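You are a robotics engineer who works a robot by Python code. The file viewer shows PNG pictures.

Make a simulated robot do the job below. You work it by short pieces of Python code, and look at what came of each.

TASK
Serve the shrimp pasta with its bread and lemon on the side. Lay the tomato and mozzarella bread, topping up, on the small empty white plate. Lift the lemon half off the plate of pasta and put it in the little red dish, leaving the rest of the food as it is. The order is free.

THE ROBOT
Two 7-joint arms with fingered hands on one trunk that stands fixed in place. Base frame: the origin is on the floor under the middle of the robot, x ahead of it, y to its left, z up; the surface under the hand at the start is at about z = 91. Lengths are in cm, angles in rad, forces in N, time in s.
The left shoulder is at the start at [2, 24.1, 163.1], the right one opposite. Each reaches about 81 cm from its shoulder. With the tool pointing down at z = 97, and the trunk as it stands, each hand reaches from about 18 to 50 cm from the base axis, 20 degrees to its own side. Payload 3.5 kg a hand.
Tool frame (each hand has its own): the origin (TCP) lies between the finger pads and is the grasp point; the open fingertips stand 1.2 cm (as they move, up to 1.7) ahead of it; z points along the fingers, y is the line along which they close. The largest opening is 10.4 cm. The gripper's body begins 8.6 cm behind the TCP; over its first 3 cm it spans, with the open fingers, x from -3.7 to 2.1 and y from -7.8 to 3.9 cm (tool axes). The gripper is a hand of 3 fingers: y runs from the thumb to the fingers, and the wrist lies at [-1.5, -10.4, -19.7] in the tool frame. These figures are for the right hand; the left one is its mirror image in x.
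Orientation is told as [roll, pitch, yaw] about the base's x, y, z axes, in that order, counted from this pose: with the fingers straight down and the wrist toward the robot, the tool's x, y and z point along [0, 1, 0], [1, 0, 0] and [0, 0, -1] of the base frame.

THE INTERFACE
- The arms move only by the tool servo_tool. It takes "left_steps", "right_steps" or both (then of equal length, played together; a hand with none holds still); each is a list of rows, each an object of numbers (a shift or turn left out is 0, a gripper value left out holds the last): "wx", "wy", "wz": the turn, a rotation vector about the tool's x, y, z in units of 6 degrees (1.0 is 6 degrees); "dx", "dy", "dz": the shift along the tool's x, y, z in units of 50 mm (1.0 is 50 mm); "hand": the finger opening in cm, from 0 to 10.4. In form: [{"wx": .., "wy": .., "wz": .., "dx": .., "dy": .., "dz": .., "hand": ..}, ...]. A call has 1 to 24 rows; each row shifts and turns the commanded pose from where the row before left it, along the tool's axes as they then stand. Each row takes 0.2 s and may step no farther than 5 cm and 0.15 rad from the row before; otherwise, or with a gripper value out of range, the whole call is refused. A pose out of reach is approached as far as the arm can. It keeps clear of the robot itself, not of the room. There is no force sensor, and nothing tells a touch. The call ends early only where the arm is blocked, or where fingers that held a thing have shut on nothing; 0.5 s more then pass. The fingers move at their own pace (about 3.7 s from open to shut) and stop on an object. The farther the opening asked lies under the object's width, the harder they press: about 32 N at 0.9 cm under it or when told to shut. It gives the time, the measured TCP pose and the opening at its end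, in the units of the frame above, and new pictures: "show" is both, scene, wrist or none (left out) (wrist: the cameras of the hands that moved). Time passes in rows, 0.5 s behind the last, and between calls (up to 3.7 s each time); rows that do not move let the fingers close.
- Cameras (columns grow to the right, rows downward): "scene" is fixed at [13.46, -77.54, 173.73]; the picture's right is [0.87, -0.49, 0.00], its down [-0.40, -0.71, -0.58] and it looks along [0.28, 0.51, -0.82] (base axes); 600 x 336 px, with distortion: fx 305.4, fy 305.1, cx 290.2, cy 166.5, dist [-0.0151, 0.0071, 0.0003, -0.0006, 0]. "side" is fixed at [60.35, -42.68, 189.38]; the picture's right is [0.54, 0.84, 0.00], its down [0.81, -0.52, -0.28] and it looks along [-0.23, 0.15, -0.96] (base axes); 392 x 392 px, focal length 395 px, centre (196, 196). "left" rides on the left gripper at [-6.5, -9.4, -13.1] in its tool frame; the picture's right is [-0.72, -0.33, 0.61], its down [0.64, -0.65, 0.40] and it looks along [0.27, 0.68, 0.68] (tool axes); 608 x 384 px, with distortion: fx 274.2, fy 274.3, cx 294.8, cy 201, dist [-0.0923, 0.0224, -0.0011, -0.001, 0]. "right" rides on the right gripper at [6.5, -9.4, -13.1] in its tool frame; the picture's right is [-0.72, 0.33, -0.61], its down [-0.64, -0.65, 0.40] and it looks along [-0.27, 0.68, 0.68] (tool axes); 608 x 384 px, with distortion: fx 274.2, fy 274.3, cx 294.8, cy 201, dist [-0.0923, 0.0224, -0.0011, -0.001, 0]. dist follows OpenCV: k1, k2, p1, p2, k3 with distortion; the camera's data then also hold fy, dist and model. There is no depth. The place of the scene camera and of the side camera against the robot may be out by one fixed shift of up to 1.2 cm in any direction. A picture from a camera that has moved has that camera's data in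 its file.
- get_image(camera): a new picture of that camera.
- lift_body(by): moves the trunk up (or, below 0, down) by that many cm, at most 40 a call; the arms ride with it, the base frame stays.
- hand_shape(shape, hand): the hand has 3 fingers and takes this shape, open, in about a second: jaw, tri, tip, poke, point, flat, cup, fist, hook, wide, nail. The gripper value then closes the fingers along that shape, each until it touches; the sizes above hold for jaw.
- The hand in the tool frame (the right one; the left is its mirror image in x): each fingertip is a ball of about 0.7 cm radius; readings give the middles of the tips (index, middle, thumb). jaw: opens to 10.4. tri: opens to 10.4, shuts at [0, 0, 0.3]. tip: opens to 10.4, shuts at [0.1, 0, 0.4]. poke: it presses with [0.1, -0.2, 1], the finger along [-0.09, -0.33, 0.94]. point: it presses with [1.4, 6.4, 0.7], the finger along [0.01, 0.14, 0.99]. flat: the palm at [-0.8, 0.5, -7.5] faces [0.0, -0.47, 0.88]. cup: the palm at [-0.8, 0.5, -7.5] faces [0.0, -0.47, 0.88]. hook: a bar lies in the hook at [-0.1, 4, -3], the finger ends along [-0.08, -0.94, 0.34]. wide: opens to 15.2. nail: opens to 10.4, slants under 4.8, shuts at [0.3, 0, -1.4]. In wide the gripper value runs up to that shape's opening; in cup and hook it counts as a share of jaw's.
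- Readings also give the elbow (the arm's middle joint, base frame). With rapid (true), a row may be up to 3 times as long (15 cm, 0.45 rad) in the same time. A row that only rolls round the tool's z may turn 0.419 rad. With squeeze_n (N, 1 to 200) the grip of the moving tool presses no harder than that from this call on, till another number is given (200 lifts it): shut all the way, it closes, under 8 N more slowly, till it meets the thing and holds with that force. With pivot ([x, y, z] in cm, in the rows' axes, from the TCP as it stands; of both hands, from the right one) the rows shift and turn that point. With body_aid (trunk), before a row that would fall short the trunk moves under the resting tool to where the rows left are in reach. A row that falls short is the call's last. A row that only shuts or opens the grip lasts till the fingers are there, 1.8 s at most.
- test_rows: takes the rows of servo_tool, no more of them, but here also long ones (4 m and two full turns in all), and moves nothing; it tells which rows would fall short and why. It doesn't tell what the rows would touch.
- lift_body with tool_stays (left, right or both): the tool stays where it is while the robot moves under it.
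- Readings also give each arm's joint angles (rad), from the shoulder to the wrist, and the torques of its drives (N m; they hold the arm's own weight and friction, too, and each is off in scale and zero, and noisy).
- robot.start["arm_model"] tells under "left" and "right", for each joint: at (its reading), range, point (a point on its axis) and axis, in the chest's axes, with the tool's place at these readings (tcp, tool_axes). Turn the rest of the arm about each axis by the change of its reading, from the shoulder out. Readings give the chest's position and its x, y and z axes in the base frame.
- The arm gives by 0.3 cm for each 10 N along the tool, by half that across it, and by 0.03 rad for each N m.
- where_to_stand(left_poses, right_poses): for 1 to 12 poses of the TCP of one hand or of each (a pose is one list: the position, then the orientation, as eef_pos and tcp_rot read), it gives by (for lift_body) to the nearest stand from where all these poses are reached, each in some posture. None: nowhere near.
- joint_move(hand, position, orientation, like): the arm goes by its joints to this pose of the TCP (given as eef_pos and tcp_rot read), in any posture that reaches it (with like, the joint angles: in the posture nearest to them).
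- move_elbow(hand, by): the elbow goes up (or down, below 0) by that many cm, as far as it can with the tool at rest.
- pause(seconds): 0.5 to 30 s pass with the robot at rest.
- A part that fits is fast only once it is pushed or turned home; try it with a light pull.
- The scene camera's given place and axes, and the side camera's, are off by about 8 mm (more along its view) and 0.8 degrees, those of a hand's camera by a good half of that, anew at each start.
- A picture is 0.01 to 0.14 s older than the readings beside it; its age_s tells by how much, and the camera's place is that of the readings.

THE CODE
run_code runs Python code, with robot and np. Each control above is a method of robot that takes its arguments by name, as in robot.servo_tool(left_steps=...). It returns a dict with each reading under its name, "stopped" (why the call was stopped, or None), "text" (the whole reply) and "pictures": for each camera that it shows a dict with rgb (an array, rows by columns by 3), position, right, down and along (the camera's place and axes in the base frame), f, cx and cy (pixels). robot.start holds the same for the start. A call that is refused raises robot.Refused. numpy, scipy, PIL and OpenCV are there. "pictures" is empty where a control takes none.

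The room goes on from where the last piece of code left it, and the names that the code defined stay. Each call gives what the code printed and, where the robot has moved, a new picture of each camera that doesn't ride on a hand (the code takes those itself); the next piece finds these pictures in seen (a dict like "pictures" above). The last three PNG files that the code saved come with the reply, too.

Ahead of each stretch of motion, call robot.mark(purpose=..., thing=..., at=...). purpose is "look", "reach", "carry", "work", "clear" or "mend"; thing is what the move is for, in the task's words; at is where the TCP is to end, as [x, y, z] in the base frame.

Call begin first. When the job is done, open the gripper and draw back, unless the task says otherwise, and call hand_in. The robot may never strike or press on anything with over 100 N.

Request:
begin()

```text
The code runs in /workdir/runs/start0.
time: 0.0
left_eef_pos: [27.98, -4.77, 117.63]
left_tcp_rot: [0.0, 0.001, 0.001]
left_width: 10.37
left_shape: jaw
left_fingertips: [[-0.56, 5.77, 0.3], [1.15, 5.92, 0.45], [-0.06, -5.9, 0.12]]
left_joint angles: [0.457, 0.112, -1.487, 1.799, -0.18, -1.672, 1.468]
left_joint torques: [5.92, -3.99, 2.45, 4.47, -0.53, 0.13, 0.03]
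left_elbow: [15.62, 24.8, 136.12]
right_eef_pos: [24.59, -37.12, 121.98]
right_tcp_rot: [0.001, -0.001, 0.001]
right_width: 10.36
right_shape: jaw
right_fingertips: [[0.56, 5.8, 0.31], [-1.13, 5.91, 0.42], [0.03, -5.84, 0.14]]
right_joint angles: [-0.7, 0.384, 0.424, 2.321, 0.578, -1.066, -0.026]
right_joint torques: [-1.1, 4.26, 3.09, 4.2, 0.13, 0.59, 0.05]
right_elbow: [-13.83, -36.66, 140.21]
trunk travel left (down, up): [-72.5, 2.9]
chest position: [-0.01, -0.01, 163.2]
chest axes: [[1.0, 0.0002, -0.0001], [-0.0002, 1.0, 0.0], [0.0001, 0.0, 1.0]]
at 0 s; pictures: scene, side
```

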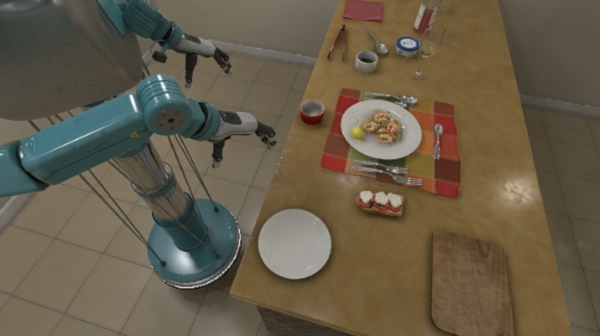

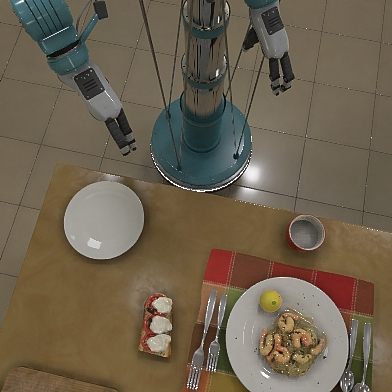

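```python
import numpy as np, cv2
from PIL import Image
print(robot.start.keys())
P=robot.start['pictures']
for k,v in P.items():
    print(k,{a:(b if a!='rgb' else b.shape) for a,b in v.items()})
def save(rgb,name,box=None,s=4):
    im=Image.fromarray(np.asarray(rgb).astype(np.uint8))
    if box: im=im.crop(box)
    im=im.resize((int(im.width*s),int(im.height*s)),Image.BICUBIC); im.save(name)
save(P['scene']['rgb'],'a.png',(240,70,480,300),5)
save(P['side']['rgb'],'b.png',(40,160,392,392),4)
print(robot.start['arm_model'])
```

```text
dict_keys(['stopped', 'text', 'time', 'left_eef_pos', 'left_tcp_rot', 'left_width', 'left_shape', 'left_fingertips', 'left_joint angles', 'left_joint torques', 'left_elbow', 'right_eef_pos', 'right_tcp_rot', 'right_width', 'right_shape', 'right_fingertips', 'right_joint angles', 'right_joint torques', 'right_elbow', 'trunk travel left (down, up)', 'chest position', 'chest axes', 'pictures', 'arm_model'])
scene {'position': array([ 13.46, -77.54, 173.73]), 'right': array([ 0.8743, -0.4854,  0.    ]), 'down': array([-0.3957, -0.7127, -0.5792]), 'along': array([ 0.2812,  0.5064, -0.8152]), 'f': 305.4, 'cx': 290.2, 'cy': 166.5, 'fy': 305.1, 'dist': array([-0.0151,  0.0071,  0.0003, -0.0006,  0.    ]), 'model': 'radial', 'age_s': 0.022, 'rgb': (336, 600, 3)}
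right {'position': array([ 15.16, -30.58, 135.1 ]), 'right': array([ 0.3266, -0.7193,  0.6131]), 'down': array([-0.6536, -0.6406, -0.4032]), 'along': array([ 0.6828, -0.269 , -0.6793]), 'f': 274.2, 'cx': 294.8, 'cy': 201.0, 'fy': 274.3, 'dist': array([-0.0923,  0.0224, -0.0011, -0.001 ,  0.    ]), 'model': 'radial', 'age_s': 0.05, 'rgb': (384, 608, 3)}
left {'position': array([ 18.61, -11.3 , 130.83]), 'right': array([-0.326 , -0.7189, -0.614 ]), 'down': array([-0.6523,  0.6411, -0.4043]), 'along': array([ 0.6842,  0.2686, -0.6779]), 'f': 274.2, 'cx': 294.8, 'cy': 201.0, 'fy': 274.3, 'dist': array([-0.0923,  0.0224, -0.0011, -0.001 ,  0.    ]), 'model': 'radial', 'age_s': 0.052, 'rgb': (384, 608, 3)}
side {'position': array([ 60.35, -42.68, 189.38]), 'right': array([0.5439, 0.8391, 0.    ]), 'down': array([ 0.8065, -0.5228, -0.2761]), 'along': array([-0.2316,  0.1502, -0.9611]), 'f': 395.2, 'cx': 196.0, 'cy': 196.0, 'age_s': 0.042, 'rgb': (392, 392, 3)}
{'left': {'at': [0.45728, 0.11083, -1.48632, 1.79926, -0.17942, -1.67168, 1.4673], 'range': [[-1.15192, 2.96706], [-0.40143, 2.56563], [-2.56563, 2.56563], [0.03491, 2.51327], [-2.86234, 2.86234], [-2.00713, 2.00713], [-3.00197, 3.00197]], 'point': [[2.0, 17.35, 0.0], [2.0, 24.05, 0.0], [5.97, 25.05, -8.07], [15.59, 24.54, -27.07], [17.09, 15.39, -28.34], [17.5, -3.34, -25.66], [20.81, -3.34, -30.05]], 'axis': [[0.0, -1.0, 0.0], [0.8972, 0.0, 0.4415], [-0.4388, -0.1106, 0.8917], [-0.8899, -0.0838, -0.4483], [-0.0216, 0.9896, -0.142], [-0.7943, -0.1033, -0.5987], [-0.6019, -0.0004, 0.7986]], 'slides': [False, False, False, False, False, False, False], 'tcp': [27.95, -4.85, -45.38], 'tool_axes': [[-0.0001, 1.0, 0.0004], [1.0, 0.0001, 0.0001], [0.0001, 0.0004, -1.0]]}, 'right': {'at': [-0.69988, 0.38467, 0.42412, 2.32094, 0.57735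, -1.06587, -0.02688], 'range': [[-1.15192, 2.96706], [-0.40143, 2.56563], [-2.56563, 2.56563], [0.03491, 2.51327], [-2.86234, 2.86234], [-2.00713, 2.00713], [-3.00197, 3.00197]], 'point': [[2.0, -17.35, 0.0], [2.0, -24.05, 0.0], [-3.4, -27.45, -6.42], [-13.72, -36.47, -22.73], [-4.6, -38.21, -23.89], [14.14, -38.65, -21.23], [17.45, -38.65, -25.63]], 'axis': [[0.0, -1.0, 0.0], [-0.7649, 0.0, 0.6441], [-0.5971, -0.3752, -0.709], [-0.0946, -0.8448, 0.5267], [0.9898, -0.0233, 0.1403], [-0.0212, -0.9996, -0.0163], [0.6019, 0.0002, -0.7986]], 'slides': [False, False, False, False, False, False, False], 'tcp': [24.59, -37.14, -40.96], 'tool_axes': [[-0.0002, 1.0, 0.0001], [1.0, 0.0002, 0.0001], [0.0001, 0.0001, -1.0]]}}
at 0 s; pictures: a.png, b.png
```

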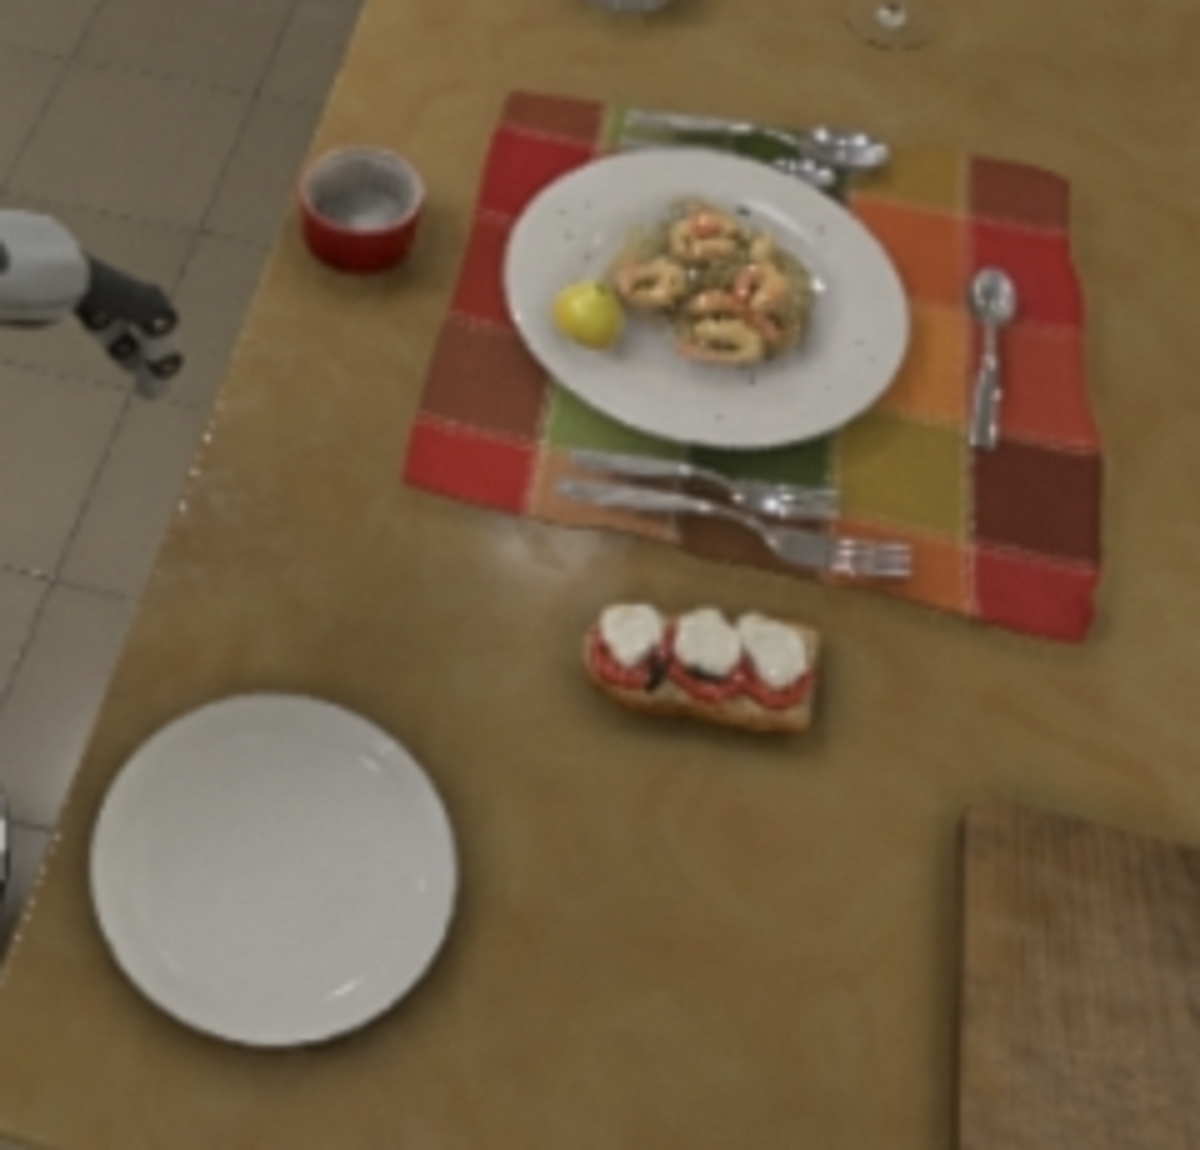

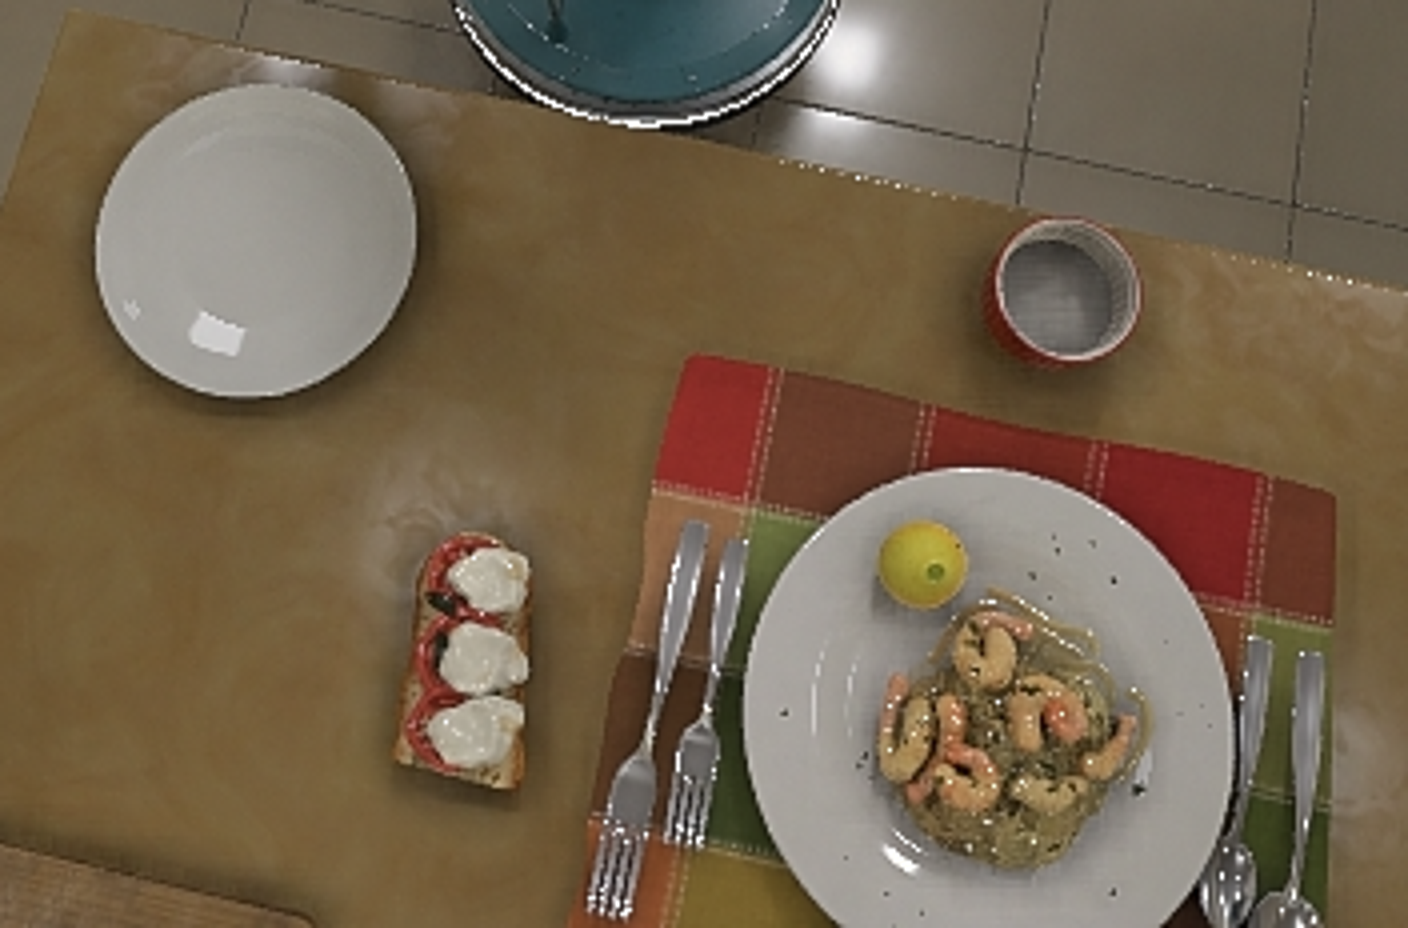

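```python
def ray(c,uv):
    K=np.array([[c['f'],0,c['cx']],[0,c.get('fy',c['f']),c['cy']],[0,0,1.]])
    d=np.array(c.get('dist',np.zeros(5)),float)
    p=cv2.undistortPointsIter(np.array([[uv]],float),K,d,None,None,(cv2.TERM_CRITERIA_COUNT|cv2.TERM_CRITERIA_EPS,50,1e-9))[0,0]
    v=p[0]*np.array(c['right'])+p[1]*np.array(c['down'])+np.array(c['along'])
    return np.array(c['position'],float),v/np.linalg.norm(v)
def onz(c,uv,z):
    o,v=ray(c,uv); return o+v*(z-o[2])/v[2]
def proj(c,X):
    X=np.atleast_2d(np.array(X,float))-np.array(c['position'])
    Y=np.c_[X@np.array(c['right']),X@np.array(c['down']),X@np.array(c['along'])]
    K=np.array([[c['f'],0,c['cx']],[0,c.get('fy',c['f']),c['cy']],[0,0,1.]])
    return cv2.projectPoints(Y,np.zeros(3),np.zeros(3),K,np.array(c.get('dist',np.zeros(5)),float))[0][:,0]
def tri(*obs):
    A=np.zeros((3,3));b=np.zeros(3);R=[ray(c,uv) for c,uv in obs]
    for o,v in R:
        M=np.eye(3)-np.outer(v,v);A+=M;b+=M@o
    X=np.linalg.solve(A,b)
    return X.round(2),[round(float(np.linalg.norm(np.cross(X-o,v))),2) for o,v in R]
sc,sd=P['scene'],P['side']
A=lambda x,y:(240+x/5-.5,70+y/5-.5)
B=lambda x,y:(40+x/4-.5,160+y/4-.5)
for n,a,b in [('lemon tip',(601,287),(935,571)),('lemon',(588,315),(922,564)),('dish rim',(362,188),(1068,289)),('plate',(274,869),(256,240)),('mozz1',(631,632),(490,580)),('mozz2',(707,640),(482,659)),('mozz3',(775,649),(474,731)),('mat corner',(404,482),(690,354)),('mat corner2',(511,90),(1336,495)),('fork end',(558,489),(697,522)),('bread corner',(820,628),(515,789))]:
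    print(n,tri((sc,A(*a)),(sd,B(*b))))
print('corner',tri((sc,(230,293)),(sd,B(70,10))))
save(P['left']['rgb'],'a.png',None,2);save(P['right']['rgb'],'b.png',None,2)
```

```text
lemon tip (array([ 68.44, -27.17,  97.32]), [0.08, 0.08])
lemon (array([ 67.94, -27.14,  94.72]), [0.08, 0.08])
dish rim (array([ 59.61, -10.83,  96.81]), [0.2, 0.2])
plate (array([ 29.68, -50.42,  92.7 ]), [0.13, 0.13])
mozz1 (array([ 55.16, -48.69,  94.64]), [0.03, 0.03])
mozz2 (array([ 58.64, -51.36,  94.84]), [0.07, 0.07])
mozz3 (array([ 61.71, -53.79,  94.9 ]), [0.11, 0.11])
mat corner (array([ 50.3 , -31.47,  92.24]), [0.03, 0.03])
mat corner2 (array([78.24, -3.61, 92.83]), [0.22, 0.22])
fork end (array([ 58.93, -36.7 ,  92.  ]), [0.06, 0.06])
bread corner (array([ 65.63, -53.63,  93.86]), [0.17, 0.17])
corner (array([  8.91, -53.36,  91.06]), [0.27, 0.27])
at 0 s; pictures: a.png, b.png
```

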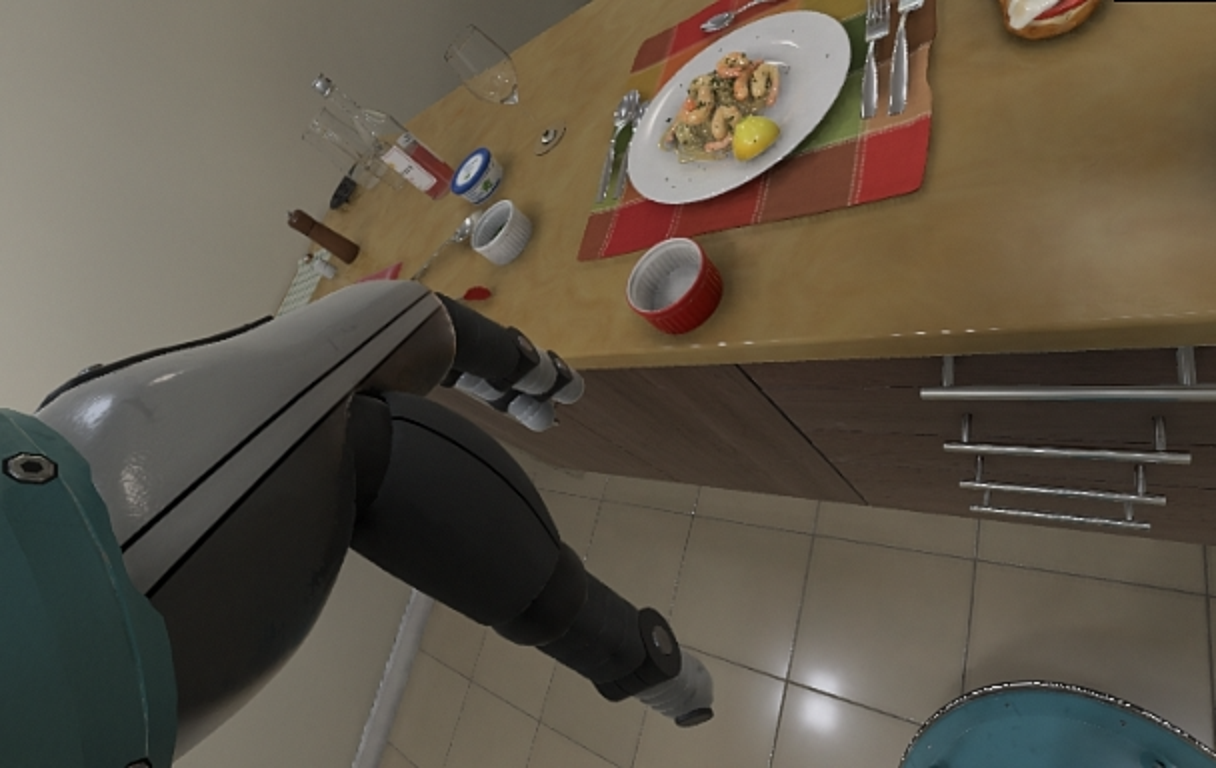

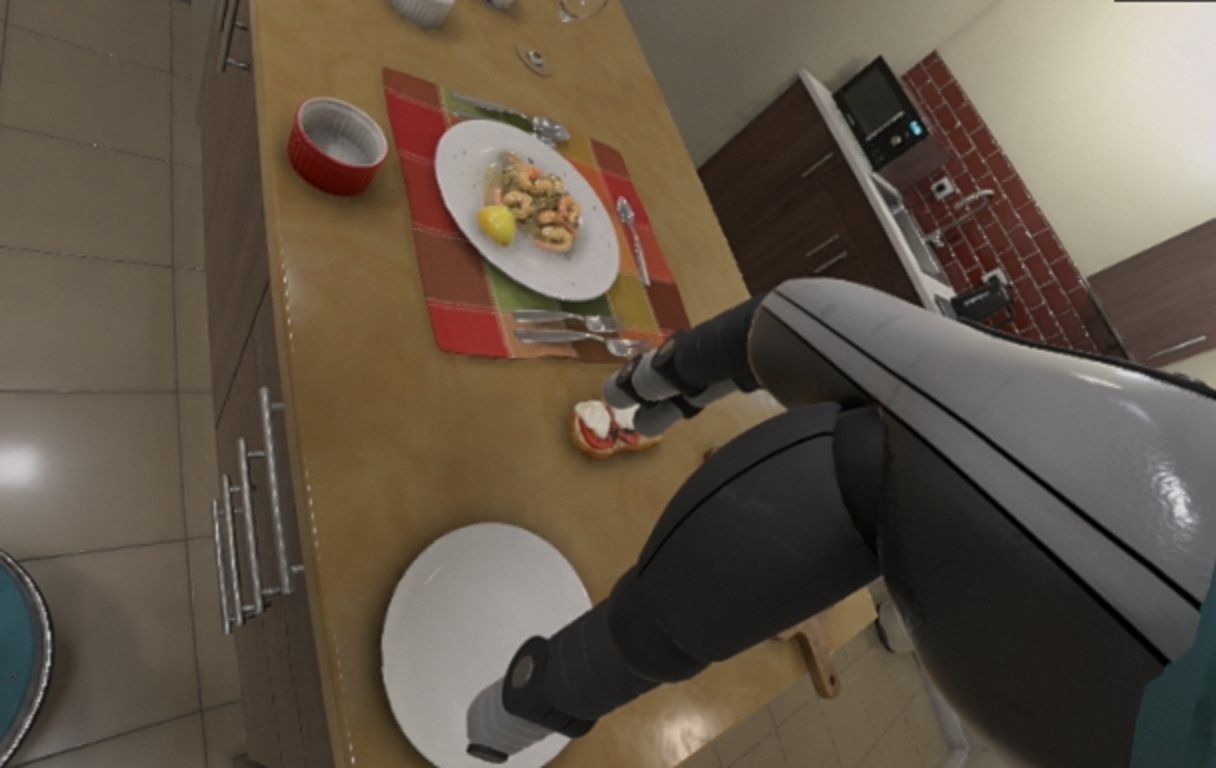

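```python
save(P['left']['rgb'],'a.png',(280,0,580,180),5);save(P['right']['rgb'],'b.png',(130,20,380,250),5)
def wts(**k):
    try:
        r=robot.where_to_stand(**k); return r['text']
    except Exception as e: return str(e)
for nm,p in [('bread',[58.6,-51.4,92.5,0,0,0.9]),('bread2',[58.6,-51.4,92.5,0,0,-2.24]),('plate',[29.7,-50.4,94,0,0,0.3]),('lemon0',[68,-27,95,0,0,0]),('lemon.5',[68,-27,95,0,0,0.5]),('lemon1',[68,-27,95,0,0,1.0]),('lemon1.5',[68,-27,95,0,0,1.5]),('lemon-1',[68,-27,95,0,0,-1.0]),('dish',[59.6,-10.8,96,0,0,0.5])]:
    print(nm,'R',wts(right_poses=[p]))
for nm,p in [('lemon-1',[68,-27,95,0,0,-1.0]),('lemon-.6',[68,-27,95,0,0,-.6]),('dish',[59.6,-10.8,96,0,0,-0.6])]:
    print(nm,'L',wts(left_poses=[p]))
```

```text
bread R by: -60.0
bread2 R by: -70.0
plate R by: -20.0
lemon0 R by: -60.0
lemon.5 R by: -70.0
lemon1 R by: -70.0
lemon1.5 R by: None
lemon-1 R by: -70.0
dish R by: -40.0
lemon-1 L by: None
lemon-.6 L by: None
dish L by: -60.0
at 0 s; pictures: scene, side, a.png, b.png
```

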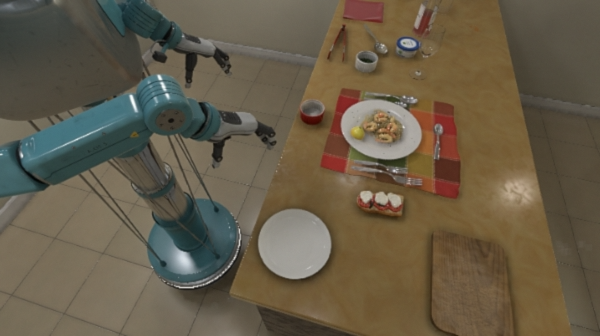

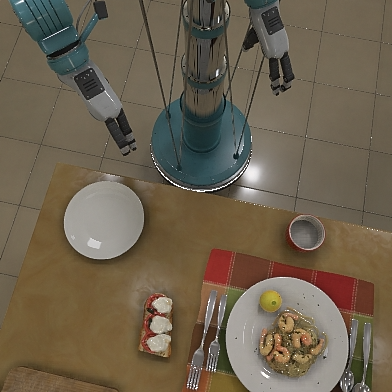

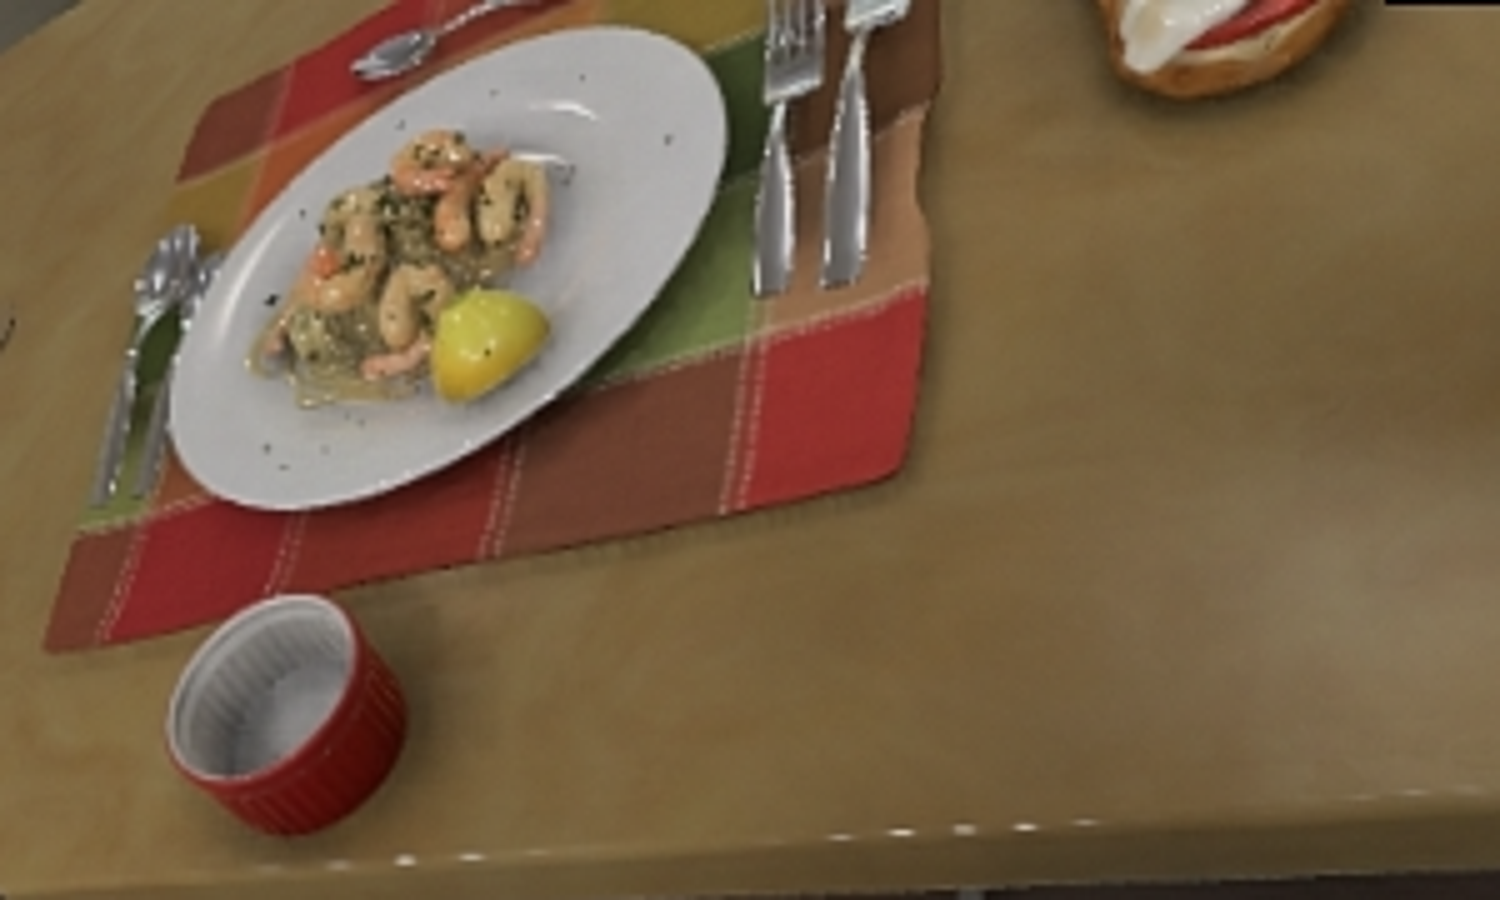

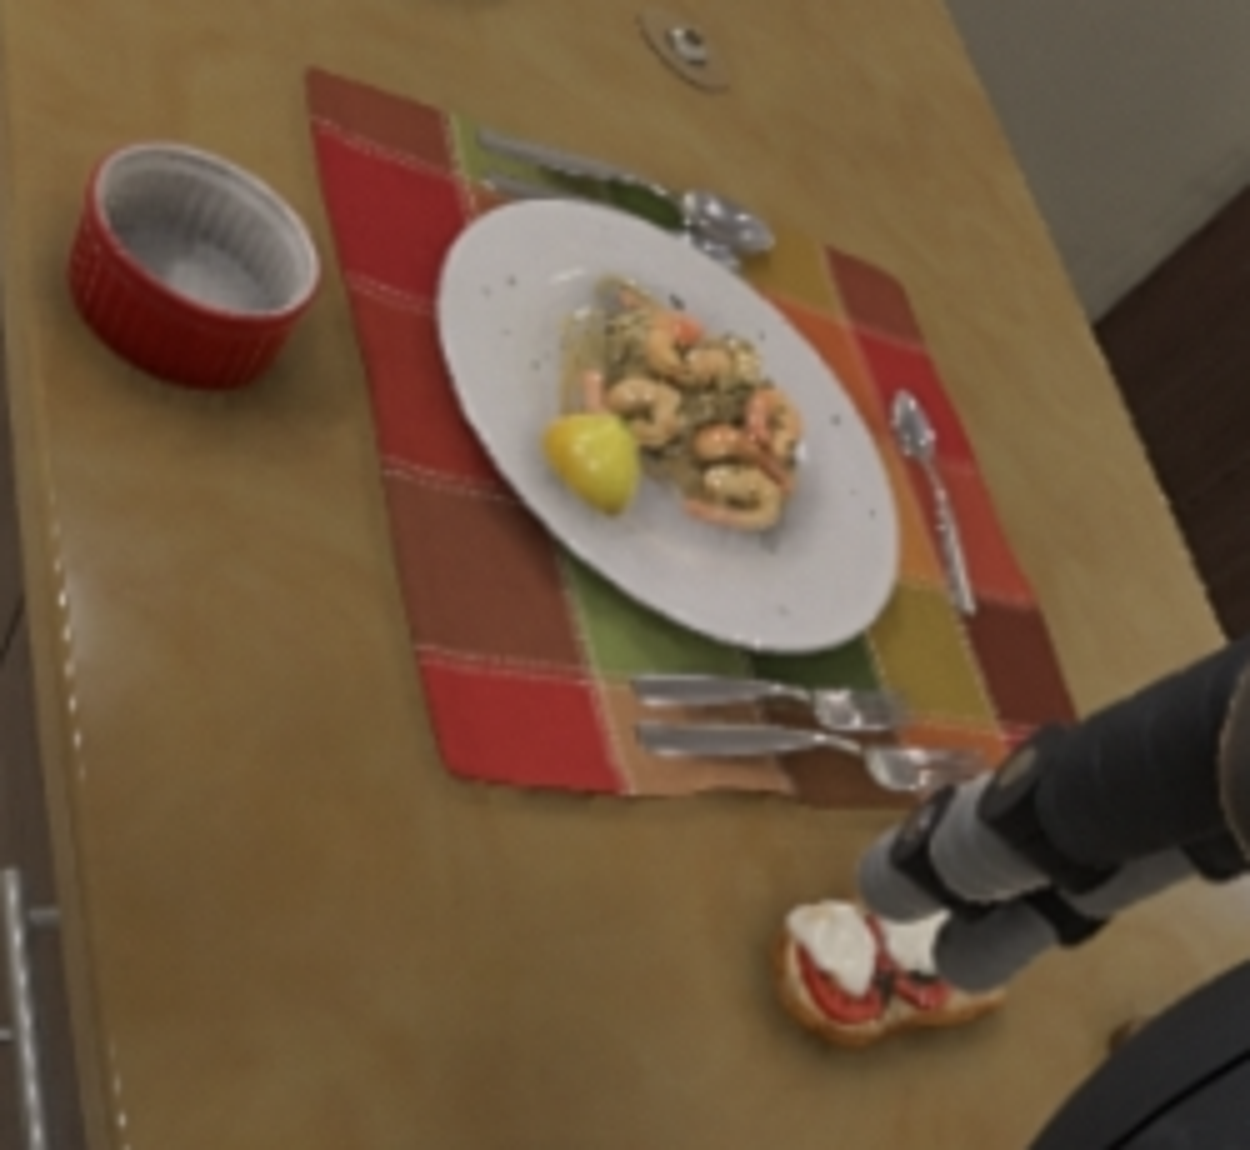

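```python
import time
from scipy.spatial.transform import Rotation as Rot
R0=np.array([[0,1,0],[1,0,0],[0,0,-1.]]).T
def Rof(rpy): return Rot.from_euler('xyz',rpy).as_matrix()@R0
def rpyof(R): return Rot.from_matrix(R@R0.T).as_euler('xyz')
t=time.time()
r=robot.where_to_stand(right_poses=[[60,-24,97,0,0,0]]);print({k:v for k,v in r.items() if k!='pictures'},time.time()-t)
for z in (80,95,110,125):
    print(z,[(x,wts(right_poses=[[x,-22.5,z,0,0,0]])[4:]) for x in (50,54,58,62,64,66,68,70,74,78,82)])
print(time.time()-t)
```

```text
{'stopped': None, 'text': 'by: -40.0', 'by': -40.0} 0.12932562828063965
80 [(50, '-40.0'), (54, '-40.0'), (58, '-50.0'), (62, '-50.0'), (64, '-50.0'), (66, '-60.0'), (68, '-60.0'), (70, '-60.0'), (74, '-70.0'), (78, '-70.0'), (82, '-70.0')]
95 [(50, '-20.0'), (54, '-30.0'), (58, '-40.0'), (62, '-40.0'), (64, '-50.0'), (66, '-50.0'), (68, '-60.0'), (70, '-70.0'), (74, '-70.0'), (78, '-70.0'), (82, 'None')]
110 [(50, '-10.0'), (54, '-20.0'), (58, '-20.0'), (62, '-40.0'), (64, '-40.0'), (66, '-50.0'), (68, '-50.0'), (70, '-50.0'), (74, 'None'), (78, 'None'), (82, 'None')]
125 [(50, '0.0'), (54, '0.0'), (58, '-10.0'), (62, '-20.0'), (64, '-20.0'), (66, '-20.0'), (68, '-20.0'), (70, 'None'), (74, 'None'), (78, 'None'), (82, 'None')]
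5.890836477279663
at 0 s; pictures: scene, side
```

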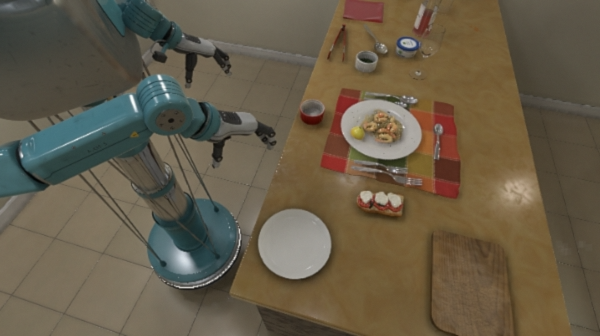

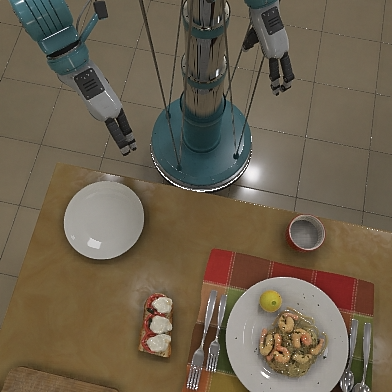

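```python
from scipy.optimize import least_squares
A=lambda x,y:(240+x/5,70+y/5)
B=lambda x,y:(40+x/4,160+y/4)
L=lambda x,y:(280+x/5,y/5)
Rr=lambda x,y:(130+x/5,20+y/5)
feat={
'fork1':dict(scene=A(558,489),side=B(697,522),left=L(842,287),right=Rr(637,738)),
'fork2':dict(scene=A(572,458),side=B(737,540),left=L(772,296),right=Rr(634,690)),
'mat1':dict(scene=A(404,482),side=B(690,354),left=L(900,473),right=Rr(447,775)),
'mat2':dict(scene=A(511,90),side=B(1336,495),left=L(45,652),right=Rr(307,68)),
'fl1':dict(scene=A(744,211),side=B(1138,789),left=L(271,300),right=Rr(677,301)),
'fl2':dict(side=B(1114,580),left=L(267,449),right=Rr(512,281)),
'fl3':dict(side=B(1093,544),left=L(284,467),right=Rr(487,291)),
'fl4':dict(scene=A(719,416),side=B(785,712),left=L(669,140),right=Rr(783,610)),
'ltip':dict(scene=A(601,287),side=B(935,571),left=L(474,291),right=Rr(607,416)),
'seam':dict(scene=A(530,513),side=B(652,490),left=L(925,287),right=Rr(625,793)),
}
for n,f in feat.items(): print(n,tri(*[(P[k],uv) for k,uv in f.items()]))
def adj(c,d):
    c=dict(c);M=np.array([c['right'],c['down'],c['along']]).T
    M2=M@Rot.from_rotvec(d[3:]).as_matrix()
    c['position']=np.array(c['position'])+M@d[:3];c['right'],c['down'],c['along']=M2.T
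    return c
cams=['scene','side','left','right'];sig={'scene':(.9,.01),'side':(.9,.01),'left':(.35,.006),'right':(.35,.006)}
names=list(feat)
def res(x):
    out=[];C={}
    for i,k in enumerate(cams):
        d=x[6*i:6*i+6];C[k]=adj(P[k],d);out+=list(d[:3]/sig[k][0])+list(d[3:]/sig[k][1])
    for j,n in enumerate(names):
        X=x[24+3*j:27+3*j]
        for k,uv in feat[n].items(): out+=list((proj(C[k],X)[0]-uv)/.5)
    return np.array(out)
x0=np.r_[np.zeros(24),np.concatenate([tri(*[(P[k],uv) for k,uv in feat[n].items()])[0] for n in names])]
s=least_squares(res,x0);print(s.cost)
D={k:s.x[6*i:6*i+6] for i,k in enumerate(cams)}
for k in D: print(k,D[k].round(3))
for j,n in enumerate(names): print(n,s.x[24+3*j:27+3*j].round(2))
C={k:adj(P[k],D[k]) for k in cams}
def fitcircle(obs,c0):
    def r(x):
        return [np.linalg.norm(onz(c,uv,x[2])[:2]-x[:2])-x[3] for c,uv in obs]
    q=least_squares(r,c0);return q.x.round(2),np.round(q.fun,2)
o=[(C['left'],L(*p)) for p in [(300,594),(345,610),(360,660),(330,735),(270,778),(220,785),(178,762),(168,720),(195,655),(245,610)]]+[(C['right'],Rr(*p)) for p in [(155,143),(105,162),(94,195),(125,255),(190,298),(265,318),(312,297),(319,262),(285,200),(220,157)]]+[(C['side'],B(*p)) for p in [(1068,218),(996,290),(1068,362),(1139,292)]]
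print('dish outer white',fitcircle(o,[59,-11,96,4.4]))
o=[(C['scene'],A(*p)) for p in [(274,693),(91,868),(274,1046),(457,872)]]+[(C['side'],B(*p)) for p in [(275,84),(96,250),(245,398),(417,225)]]+[(C['right'],(x/2,y/2)) for x,y in [(495,522),(383,645),(420,553),(570,566),(410,740)]]
print('white plate',fitcircle(o,[29,-50,93,10]))
o=[(C['scene'],A(*p)) for p in [(675,149),(504,275),(740,446),(908,320)]]+[(C['side'],B(*p)) for p in [(985,467),(744,700),(1233,730)]]+[(C['left'],L(*p)) for p in [(620,27),(727,130),(285,510),(169,410),(600,360)]]+[(C['right'],Rr(*p)) for p in [(545,199),(439,310),(790,651),(899,530),(560,540)]]
print('pasta plate',fitcircle(o,[76,-29,94,14]))
for n,a,b in [('mozz1',(631,632),(490,580)),('mozz2',(707,640),(482,659)),('mozz3',(775,649),(474,731)),('bc',(820,628),(515,789)),('bc2',(808,722),(395,760))]:
    print(n,tri((C['scene'],A(*a)),(C['side'],B(*b))))
save(P['scene']['rgb'],'a.png',(345,175,415,230),14);save(P['side']['rgb'],'b.png',(120,280,190,370),11)
```

```text
fork1 (array([ 59.43, -36.33,  91.15]), [0.23, 0.45, 0.54, 0.07])
fork2 (array([ 61.59, -34.87,  91.27]), [0.18, 0.44, 0.5, 0.11])
mat1 (array([ 50.68, -31.08,  91.35]), [0.17, 0.4, 0.5, 0.15])
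mat2 (array([78.74, -3.07, 91.73]), [0.26, 0.24, 0.07, 0.13])
fl1 (array([ 85.21, -23.51,  92.99]), [0.2, 0.4, 0.29, 0.11])
fl2 (array([ 75.21, -17.71,  93.26]), [0.31, 0.27, 0.04])
fl3 (array([ 72.88, -17.53,  93.48]), [0.32, 0.25, 0.08])
fl4 (array([ 70.94, -38.02,  93.34]), [0.18, 0.44, 0.42, 0.07])
ltip (array([ 68.81, -26.62,  96.2 ]), [0.34, 0.4, 0.34, 0.85])
seam (array([ 56.38, -37.36,  91.39]), [0.2, 0.6, 0.52, 0.23])
51.976412783329515
scene [ 0.116  0.043  0.315 -0.003  0.004 -0.   ]
side [ 0.102  0.107  0.189 -0.009  0.005 -0.005]
left [-0.176  0.39  -0.389  0.001  0.003  0.002]
right [ 0.262 -0.033  0.462 -0.001 -0.001  0.001]
fork1 [ 60.23 -36.55  90.36]
fork2 [ 62.42 -35.08  90.45]
mat1 [ 51.44 -31.27  90.42]
mat2 [79.92 -2.82 90.75]
fl1 [ 86.28 -23.57  92.24]
fl2 [ 76.33 -17.7   92.43]
fl3 [ 73.98 -17.52  92.64]
fl4 [ 71.82 -38.27  92.6 ]
ltip [ 69.62 -26.8   95.56]
seam [ 57.15 -37.63  90.53]
dish outer white (array([ 60.98, -10.18,  94.95,   4.46]), array([-0.19, -0.17,  0.  ,  0.47,  0.4 ,  0.18,  0.03, -0.01, -0.02,
       -0.05,  0.  , -0.16, -0.2 , -0.22, -0.35, -0.06,  0.07,  0.14,
        0.3 ,  0.19, -0.08,  0.09, -0.01, -0.36]))
white plate (array([ 30.67, -50.32,  92.01,  10.09]), array([ 0.1 ,  0.17,  0.19,  0.  , -0.03, -0.2 , -0.03,  0.08, -0.  ,
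       -0.19, -0.08, -0.01,  0.  ]))
pasta plate (array([ 78.37, -28.56,  92.72,  14.22]), array([ 0.06,  0.08, -0.04, -0.05, -0.07, -0.16, -0.12,  0.1 , -0.14,
        0.14,  0.04,  0.11, -0.02, -0.19,  0.07,  0.11,  0.08]))
mozz1 (array([ 56.39, -48.7 ,  92.77]), [0.01, 0.01])
mozz2 (array([ 59.93, -51.41,  92.96]), [0.05, 0.05])
mozz3 (array([ 63.06, -53.88,  93.02]), [0.1, 0.1])
bc (array([ 67.08, -53.71,  91.93]), [0.18, 0.18])
bc2 (array([ 61.93, -58.5 ,  92.46]), [0.04, 0.04])
at 0 s; pictures: a.png, b.png
```

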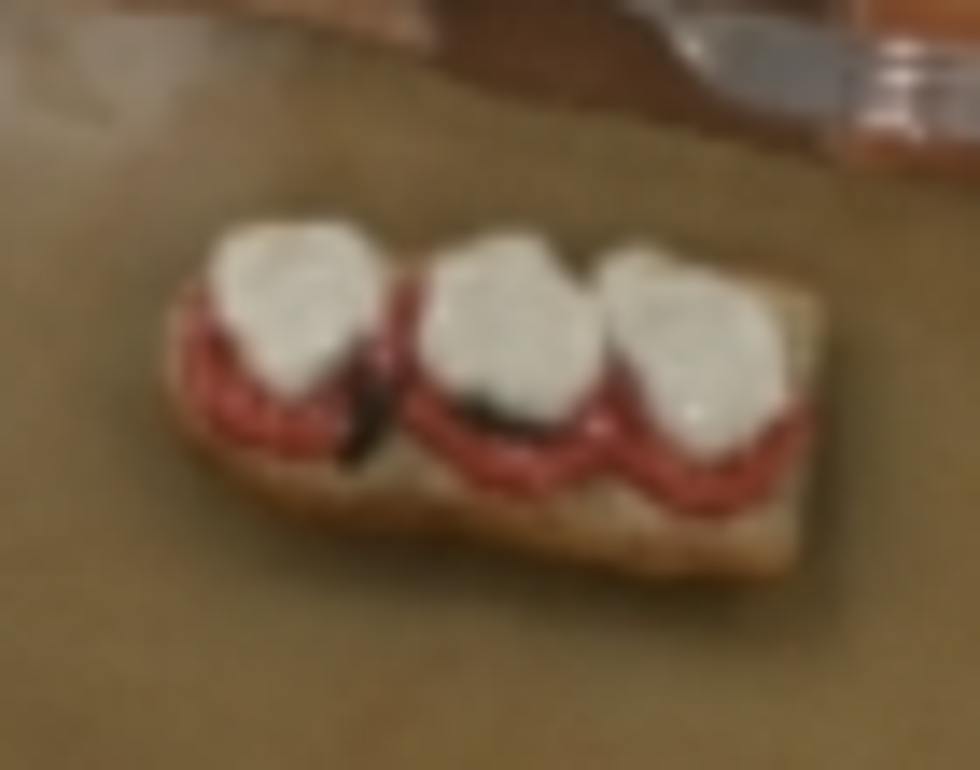

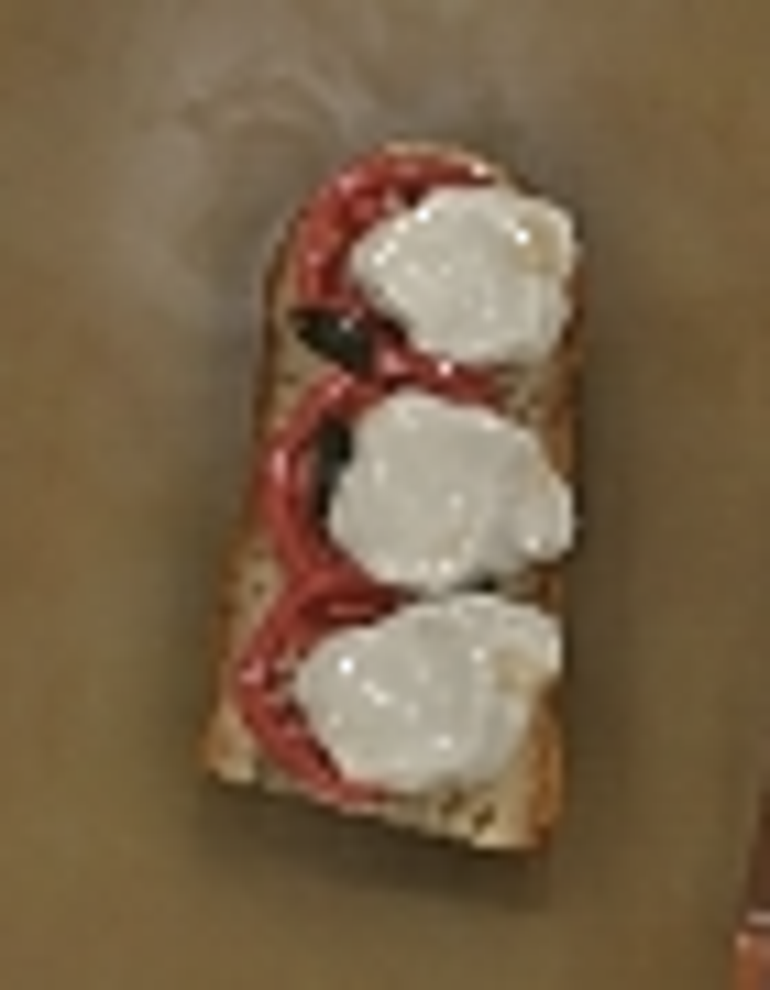

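```python
feat.pop('ltip');names=list(feat)
def res2(x):
    return np.r_[res(x),(x[24+3*names.index('mat1')+2]-91.2)/.5]
x0=np.r_[np.zeros(24),np.concatenate([tri(*[(P[k],uv) for k,uv in feat[n].items()])[0] for n in names])]
s=least_squares(res2,x0);print(s.cost)
D={k:s.x[6*i:6*i+6] for i,k in enumerate(cams)}
for k in D: print(k,D[k].round(3))
for j,n in enumerate(names): print(n,s.x[24+3*j:27+3*j].round(2))
C={k:adj(P[k],D[k]) for k in cams}
def lemon_hull(c,X,s=6,rad=None):
    uv=proj(c,X)[0];rad=rad or int(c['f']*4.6/np.dot(np.array(X)-c['position'],c['along']))+3
    x0,y0=max(0,int(uv[0])-rad),max(0,int(uv[1])-rad)
    im=np.asarray(c['rgb']).astype(np.uint8)[y0:y0+2*rad,x0:x0+2*rad]
    im=cv2.resize(im,None,fx=s,fy=s,interpolation=cv2.INTER_CUBIC)
    h=cv2.cvtColor(im,cv2.COLOR_RGB2HSV)
    m=((h[...,0]>=19)&(h[...,0]<=40)&(h[...,1]>135)&(h[...,2]>60)).astype(np.uint8)
    m=cv2.morphologyEx(m,cv2.MORPH_OPEN,np.ones((2*s+1,2*s+1),np.uint8))
    cs,_=cv2.findContours(m,cv2.RETR_EXTERNAL,cv2.CHAIN_APPROX_NONE);cc=cv2.convexHull(max(cs,key=cv2.contourArea))
    return (cc[:,0]+.5)/s+[x0,y0],im,(x0,y0,s)
def lemon_pts(x):
    th=np.linspace(0,2*np.pi,48,endpoint=False);t=np.linspace(0,1,14)
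    r=x[5]*(1-t**x[7])**(1/x[7]);p=np.array([[rr*np.cos(a),rr*np.sin(a),tt*x[6]] for rr,tt in zip(r,t) for a in th])
    return p@Rot.from_rotvec([x[3],x[4],0]).as_matrix().T+x[:3]
dirs=np.array([[np.cos(a),np.sin(a)] for a in np.linspace(0,2*np.pi,36,endpoint=False)])
def fit_lemon(cl,x0):
    H=[lemon_hull(c,np.array(x0[:3])+[0,0,1.2]) for c in cl]
    def r(x):
        p=lemon_pts(x);return np.concatenate([(proj(c,p)@dirs.T).max(0)-(h[0]@dirs.T).max(0) for c,h in zip(cl,H)])
    q=least_squares(r,x0,loss='soft_l1',f_scale=.5)
    ims=[]
    for c,(h,im,(a,b,s)) in zip(cl,H):
        im=im.copy();cv2.polylines(im,[((h-[a,b])*s).astype(np.int32)],True,(255,0,0),1)
        cv2.polylines(im,[cv2.convexHull(((proj(c,lemon_pts(q.x))-[a,b])*s).astype(np.int32))],True,(0,0,255),1);ims.append(cv2.resize(im,(360,360)))
    Image.fromarray(np.hstack(ims)).save('a.png');return q.x
lem=fit_lemon([C[k] for k in cams],[68.5,-27,93.3,0,.2,2.7,3.3,2.]);print(lem.round(2))

def path_rows(p0,Rq,way,hand0=None,vmax=3.0,wmax=.11,n=None):
    """way: list of (pos,R,hand or None); smooth path through them, eased at both ends"""
    from scipy.interpolate import PchipInterpolator
    ps=np.array([p0]+[w[0] for w in way],float)
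    rv=np.array([np.zeros(3)]+[Rot.from_matrix(w[1]@Rq.T).as_rotvec() for w in way])
    seg=np.maximum(np.maximum(np.linalg.norm(np.diff(ps,axis=0),axis=1)/vmax,np.linalg.norm(np.diff(rv,axis=0),axis=1)/wmax),1e-3)
    u=np.r_[0,np.cumsum(seg)];n=n or int(min(24,max(3,np.ceil(u[-1]*1.25)+1)))
    t=(np.arange(n)+.5)/n;v=np.minimum(1,np.minimum(t,1-t)/.22+.1);uu=np.cumsum(v)/v.sum()*u[-1]
    fp=PchipInterpolator(u,ps);fr=PchipInterpolator(u,rv)
    hs=None
    if any(w[2] is not None for w in way):
        hs=[hand0]
        for w in way: hs.append(hs[-1] if w[2] is None else w[2])
    rows=[];p=ps[0];R=Rq
    for a in uu:
        p2=fp(a);R2=Rot.from_rotvec(fr(a)).as_matrix()@Rq
        d=R.T@(p2-p)/5;w=Rot.from_matrix(R.T@R2).as_rotvec()/np.radians(6)
        row=dict(dx=d[0],dy=d[1],dz=d[2],wx=w[0],wy=w[1],wz=w[2])
        if hs: row['hand']=min(10.4,np.interp(a,u,hs))
        rows.append({k:round(float(v),4) for k,v in row.items()});p,R=p2,R2
    return rows
last=robot.start
def plan(way,**k): return path_rows(last['right_eef_pos'],Rof(last['right_tcp_rot']),way,last['right_width'],**k)
rows=plan([([51,-28,118],Rof([0,0,-.7]),8.5)])
print(len(rows),robot.test_rows(right_steps=rows)['text'])
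```

```text
6.509055358060246
scene [ 0.056 -0.2    0.33  -0.002  0.003  0.002]
side [ 0.338  0.32   0.133 -0.004  0.002 -0.004]
left [ 0.042  0.18  -0.483  0.002 -0.001  0.002]
right [ 0.098 -0.204  0.294 -0.001  0.002 -0.001]
fork1 [ 59.95 -36.43  90.85]
fork2 [ 62.13 -34.97  90.94]
mat1 [ 51.18 -31.17  90.96]
mat2 [79.55 -2.94 91.26]
fl1 [ 85.86 -23.56  92.73]
fl2 [ 75.98 -17.72  92.91]
fl3 [ 73.64 -17.54  93.12]
fl4 [ 71.5  -38.16  93.05]
seam [ 56.88 -37.5   91.01]
code6:23: RuntimeWarning: divide by zero encountered in power
  r=x[5]*(1-t**x[7])**(1/x[7]);p=np.array([[rr*np.cos(a),rr*np.sin(a),tt*x[6]] for rr,tt in zip(r,t) for a in th])
code6:23: RuntimeWarning: invalid value encountered in power
  r=x[5]*(1-t**x[7])**(1/x[7]);p=np.array([[rr*np.cos(a),rr*np.sin(a),tt*x[6]] for rr,tt in zip(r,t) for a in th])
code6:23: RuntimeWarning: invalid value encountered in scalar multiply
  r=x[5]*(1-t**x[7])**(1/x[7]);p=np.array([[rr*np.cos(a),rr*np.sin(a),tt*x[6]] for rr,tt in zip(r,t) for a in th])
code6:24: RuntimeWarning: invalid value encountered in matmul
  return p@Rot.from_rotvec([x[3],x[4],0]).as_matrix().T+x[:3]
[ 6.912e+01 -2.665e+01  9.268e+01  6.000e-02  3.000e-01  2.400e+00
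  3.450e+00  1.490e+00]
13 every row is in reach
right fingertips at the last pose, as now bent (base frame): [[55.8, -31.3, 117.8], [54.8, -32.7, 117.7], [46.5, -24.2, 117.9]]
at 0 s; pictures: scene, side, a.png
```

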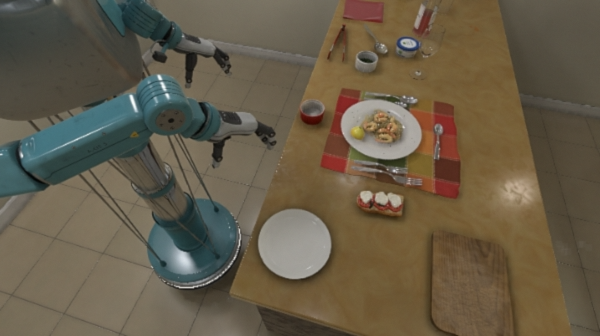

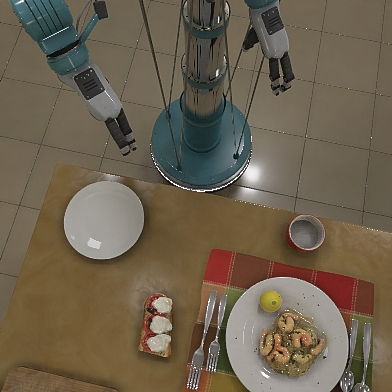

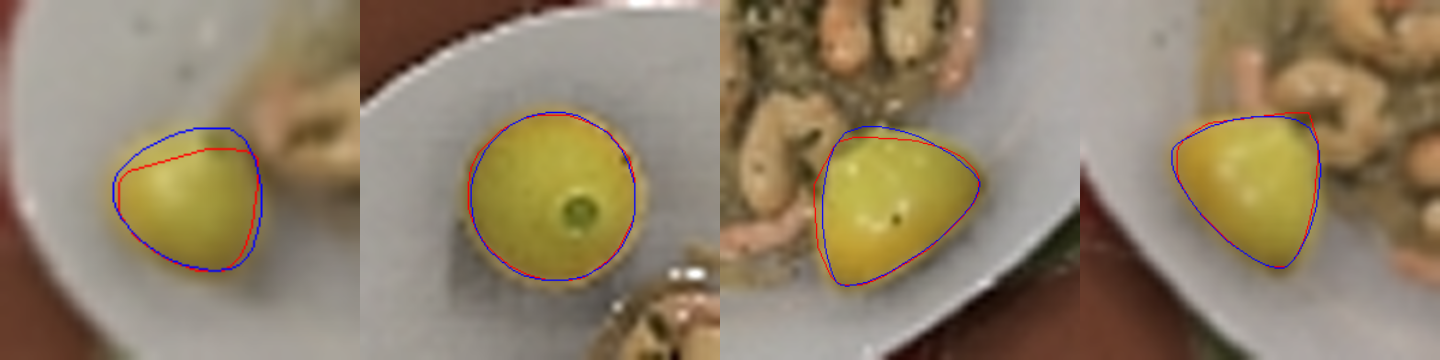

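```python
np.set_printoptions(suppress=True)
def brief(r):
    for k in ['stopped','time','right_eef_pos','right_tcp_rot','right_width','right_fingertips','right_joint angles','right_joint torques','right_elbow','left_eef_pos','left_elbow','chest position','chest axes','trunk travel left (down, up)']:
        print(k,r.get(k))
def go(way,show='wrist',test=True,extra=[],kw={},**k):
    global last
    rows=plan(way,**k)+extra
    if test:
        t=robot.test_rows(right_steps=rows)['text']
        if not t.startswith('every row'): print('NOT MOVED',t);return None
    last=robot.servo_tool(right_steps=rows,show=show,**kw);brief(last);return last
robot.mark(purpose='reach',thing='lemon half',at=[69.3,-26.7,94.2])
r1=go([([51,-28,118],Rof([0,0,-.7]),8.5)])
if r1 and not r1['stopped']:
    last=robot.lift_body(by=-40,tool_stays='right');print(last['text'])
    v1=r1['pictures']['right']
    v2=robot.get_image(camera='right')['pictures']['right'];vl2=robot.get_image(camera='left')['pictures']['left']
    save(v2['rgb'],'a.png',None,2.5);save(vl2['rgb'],'b.png',None,2)
```

```text
stopped None
time 3.1
right_eef_pos [51.01, -28.08, 118.11]
right_tcp_rot [-0.003, -0.001, -0.703]
right_width 8.42
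right_fingertips [[0.54, 4.96, 0.31], [-1.12, 4.86, 0.39], [-0.03, -4.96, 0.29]]
right_joint angles [0.358, 0.202, -0.311, 1.442, -0.244, -1.363, 0.993]
right_joint torques [9.33, 1.79, 2.11, 4.99, -0.44, 0.48, 0.04]
right_elbow [14.86, -29.11, 135.95]
left_eef_pos [27.99, -4.76, 117.63]
left_elbow [15.62, 24.8, 136.12]
chest position [-0.01, 0.01, 163.2]
chest axes [[1.0, 0.0, -0.0002], [0.0, 1.0, -0.0001], [0.0002, 0.0001, 1.0]]
trunk travel left (down, up) [-72.5, 2.9]
time: 6.6
left_eef_pos: [27.92, -4.92, 97.89]
left_tcp_rot: [0.0, 0.001, 0.001]
left_width: 10.37
left_shape: jaw
left_fingertips: [[-0.56, 5.77, 0.3], [1.15, 5.92, 0.45], [-0.06, -5.9, 0.12]]
left_joint angles: [0.461, 0.11, -1.492, 1.813, -0.192, -1.684, 1.468]
left_joint torques: [5.55, -4.58, 2.36, 4.22, -0.56, 0.22, 0.05]
left_elbow: [15.95, 24.5, 115.84]
right_eef_pos: [50.95, -28.0, 118.21]
right_tcp_rot: [0.001, -0.004, -0.701]
right_width: 8.4
right_shape: jaw
right_fingertips: [[0.54, 4.96, 0.31], [-1.12, 4.86, 0.39], [-0.03, -4.96, 0.29]]
right_joint angles: [0.616, 0.229, -0.251, 1.838, -0.161, -1.944, 0.77]
right_joint torques: [10.73, 1.37, 2.16, 3.35, -0.38, 0.57, 0.08]
right_elbow: [21.62, -30.33, 120.59]
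right hand out of reach, approached as far as the arm can: row 1
trunk travel left (down, up): [-52.6, 22.8]
chest position: [0.5, -0.07, 143.22]
chest axes: [[0.9999, 0.0, -0.0164], [0.0, 1.0, 0.0], [0.0164, 0.0, 0.9999]]
at 7 s; pictures: scene, side, a.png, b.png
```

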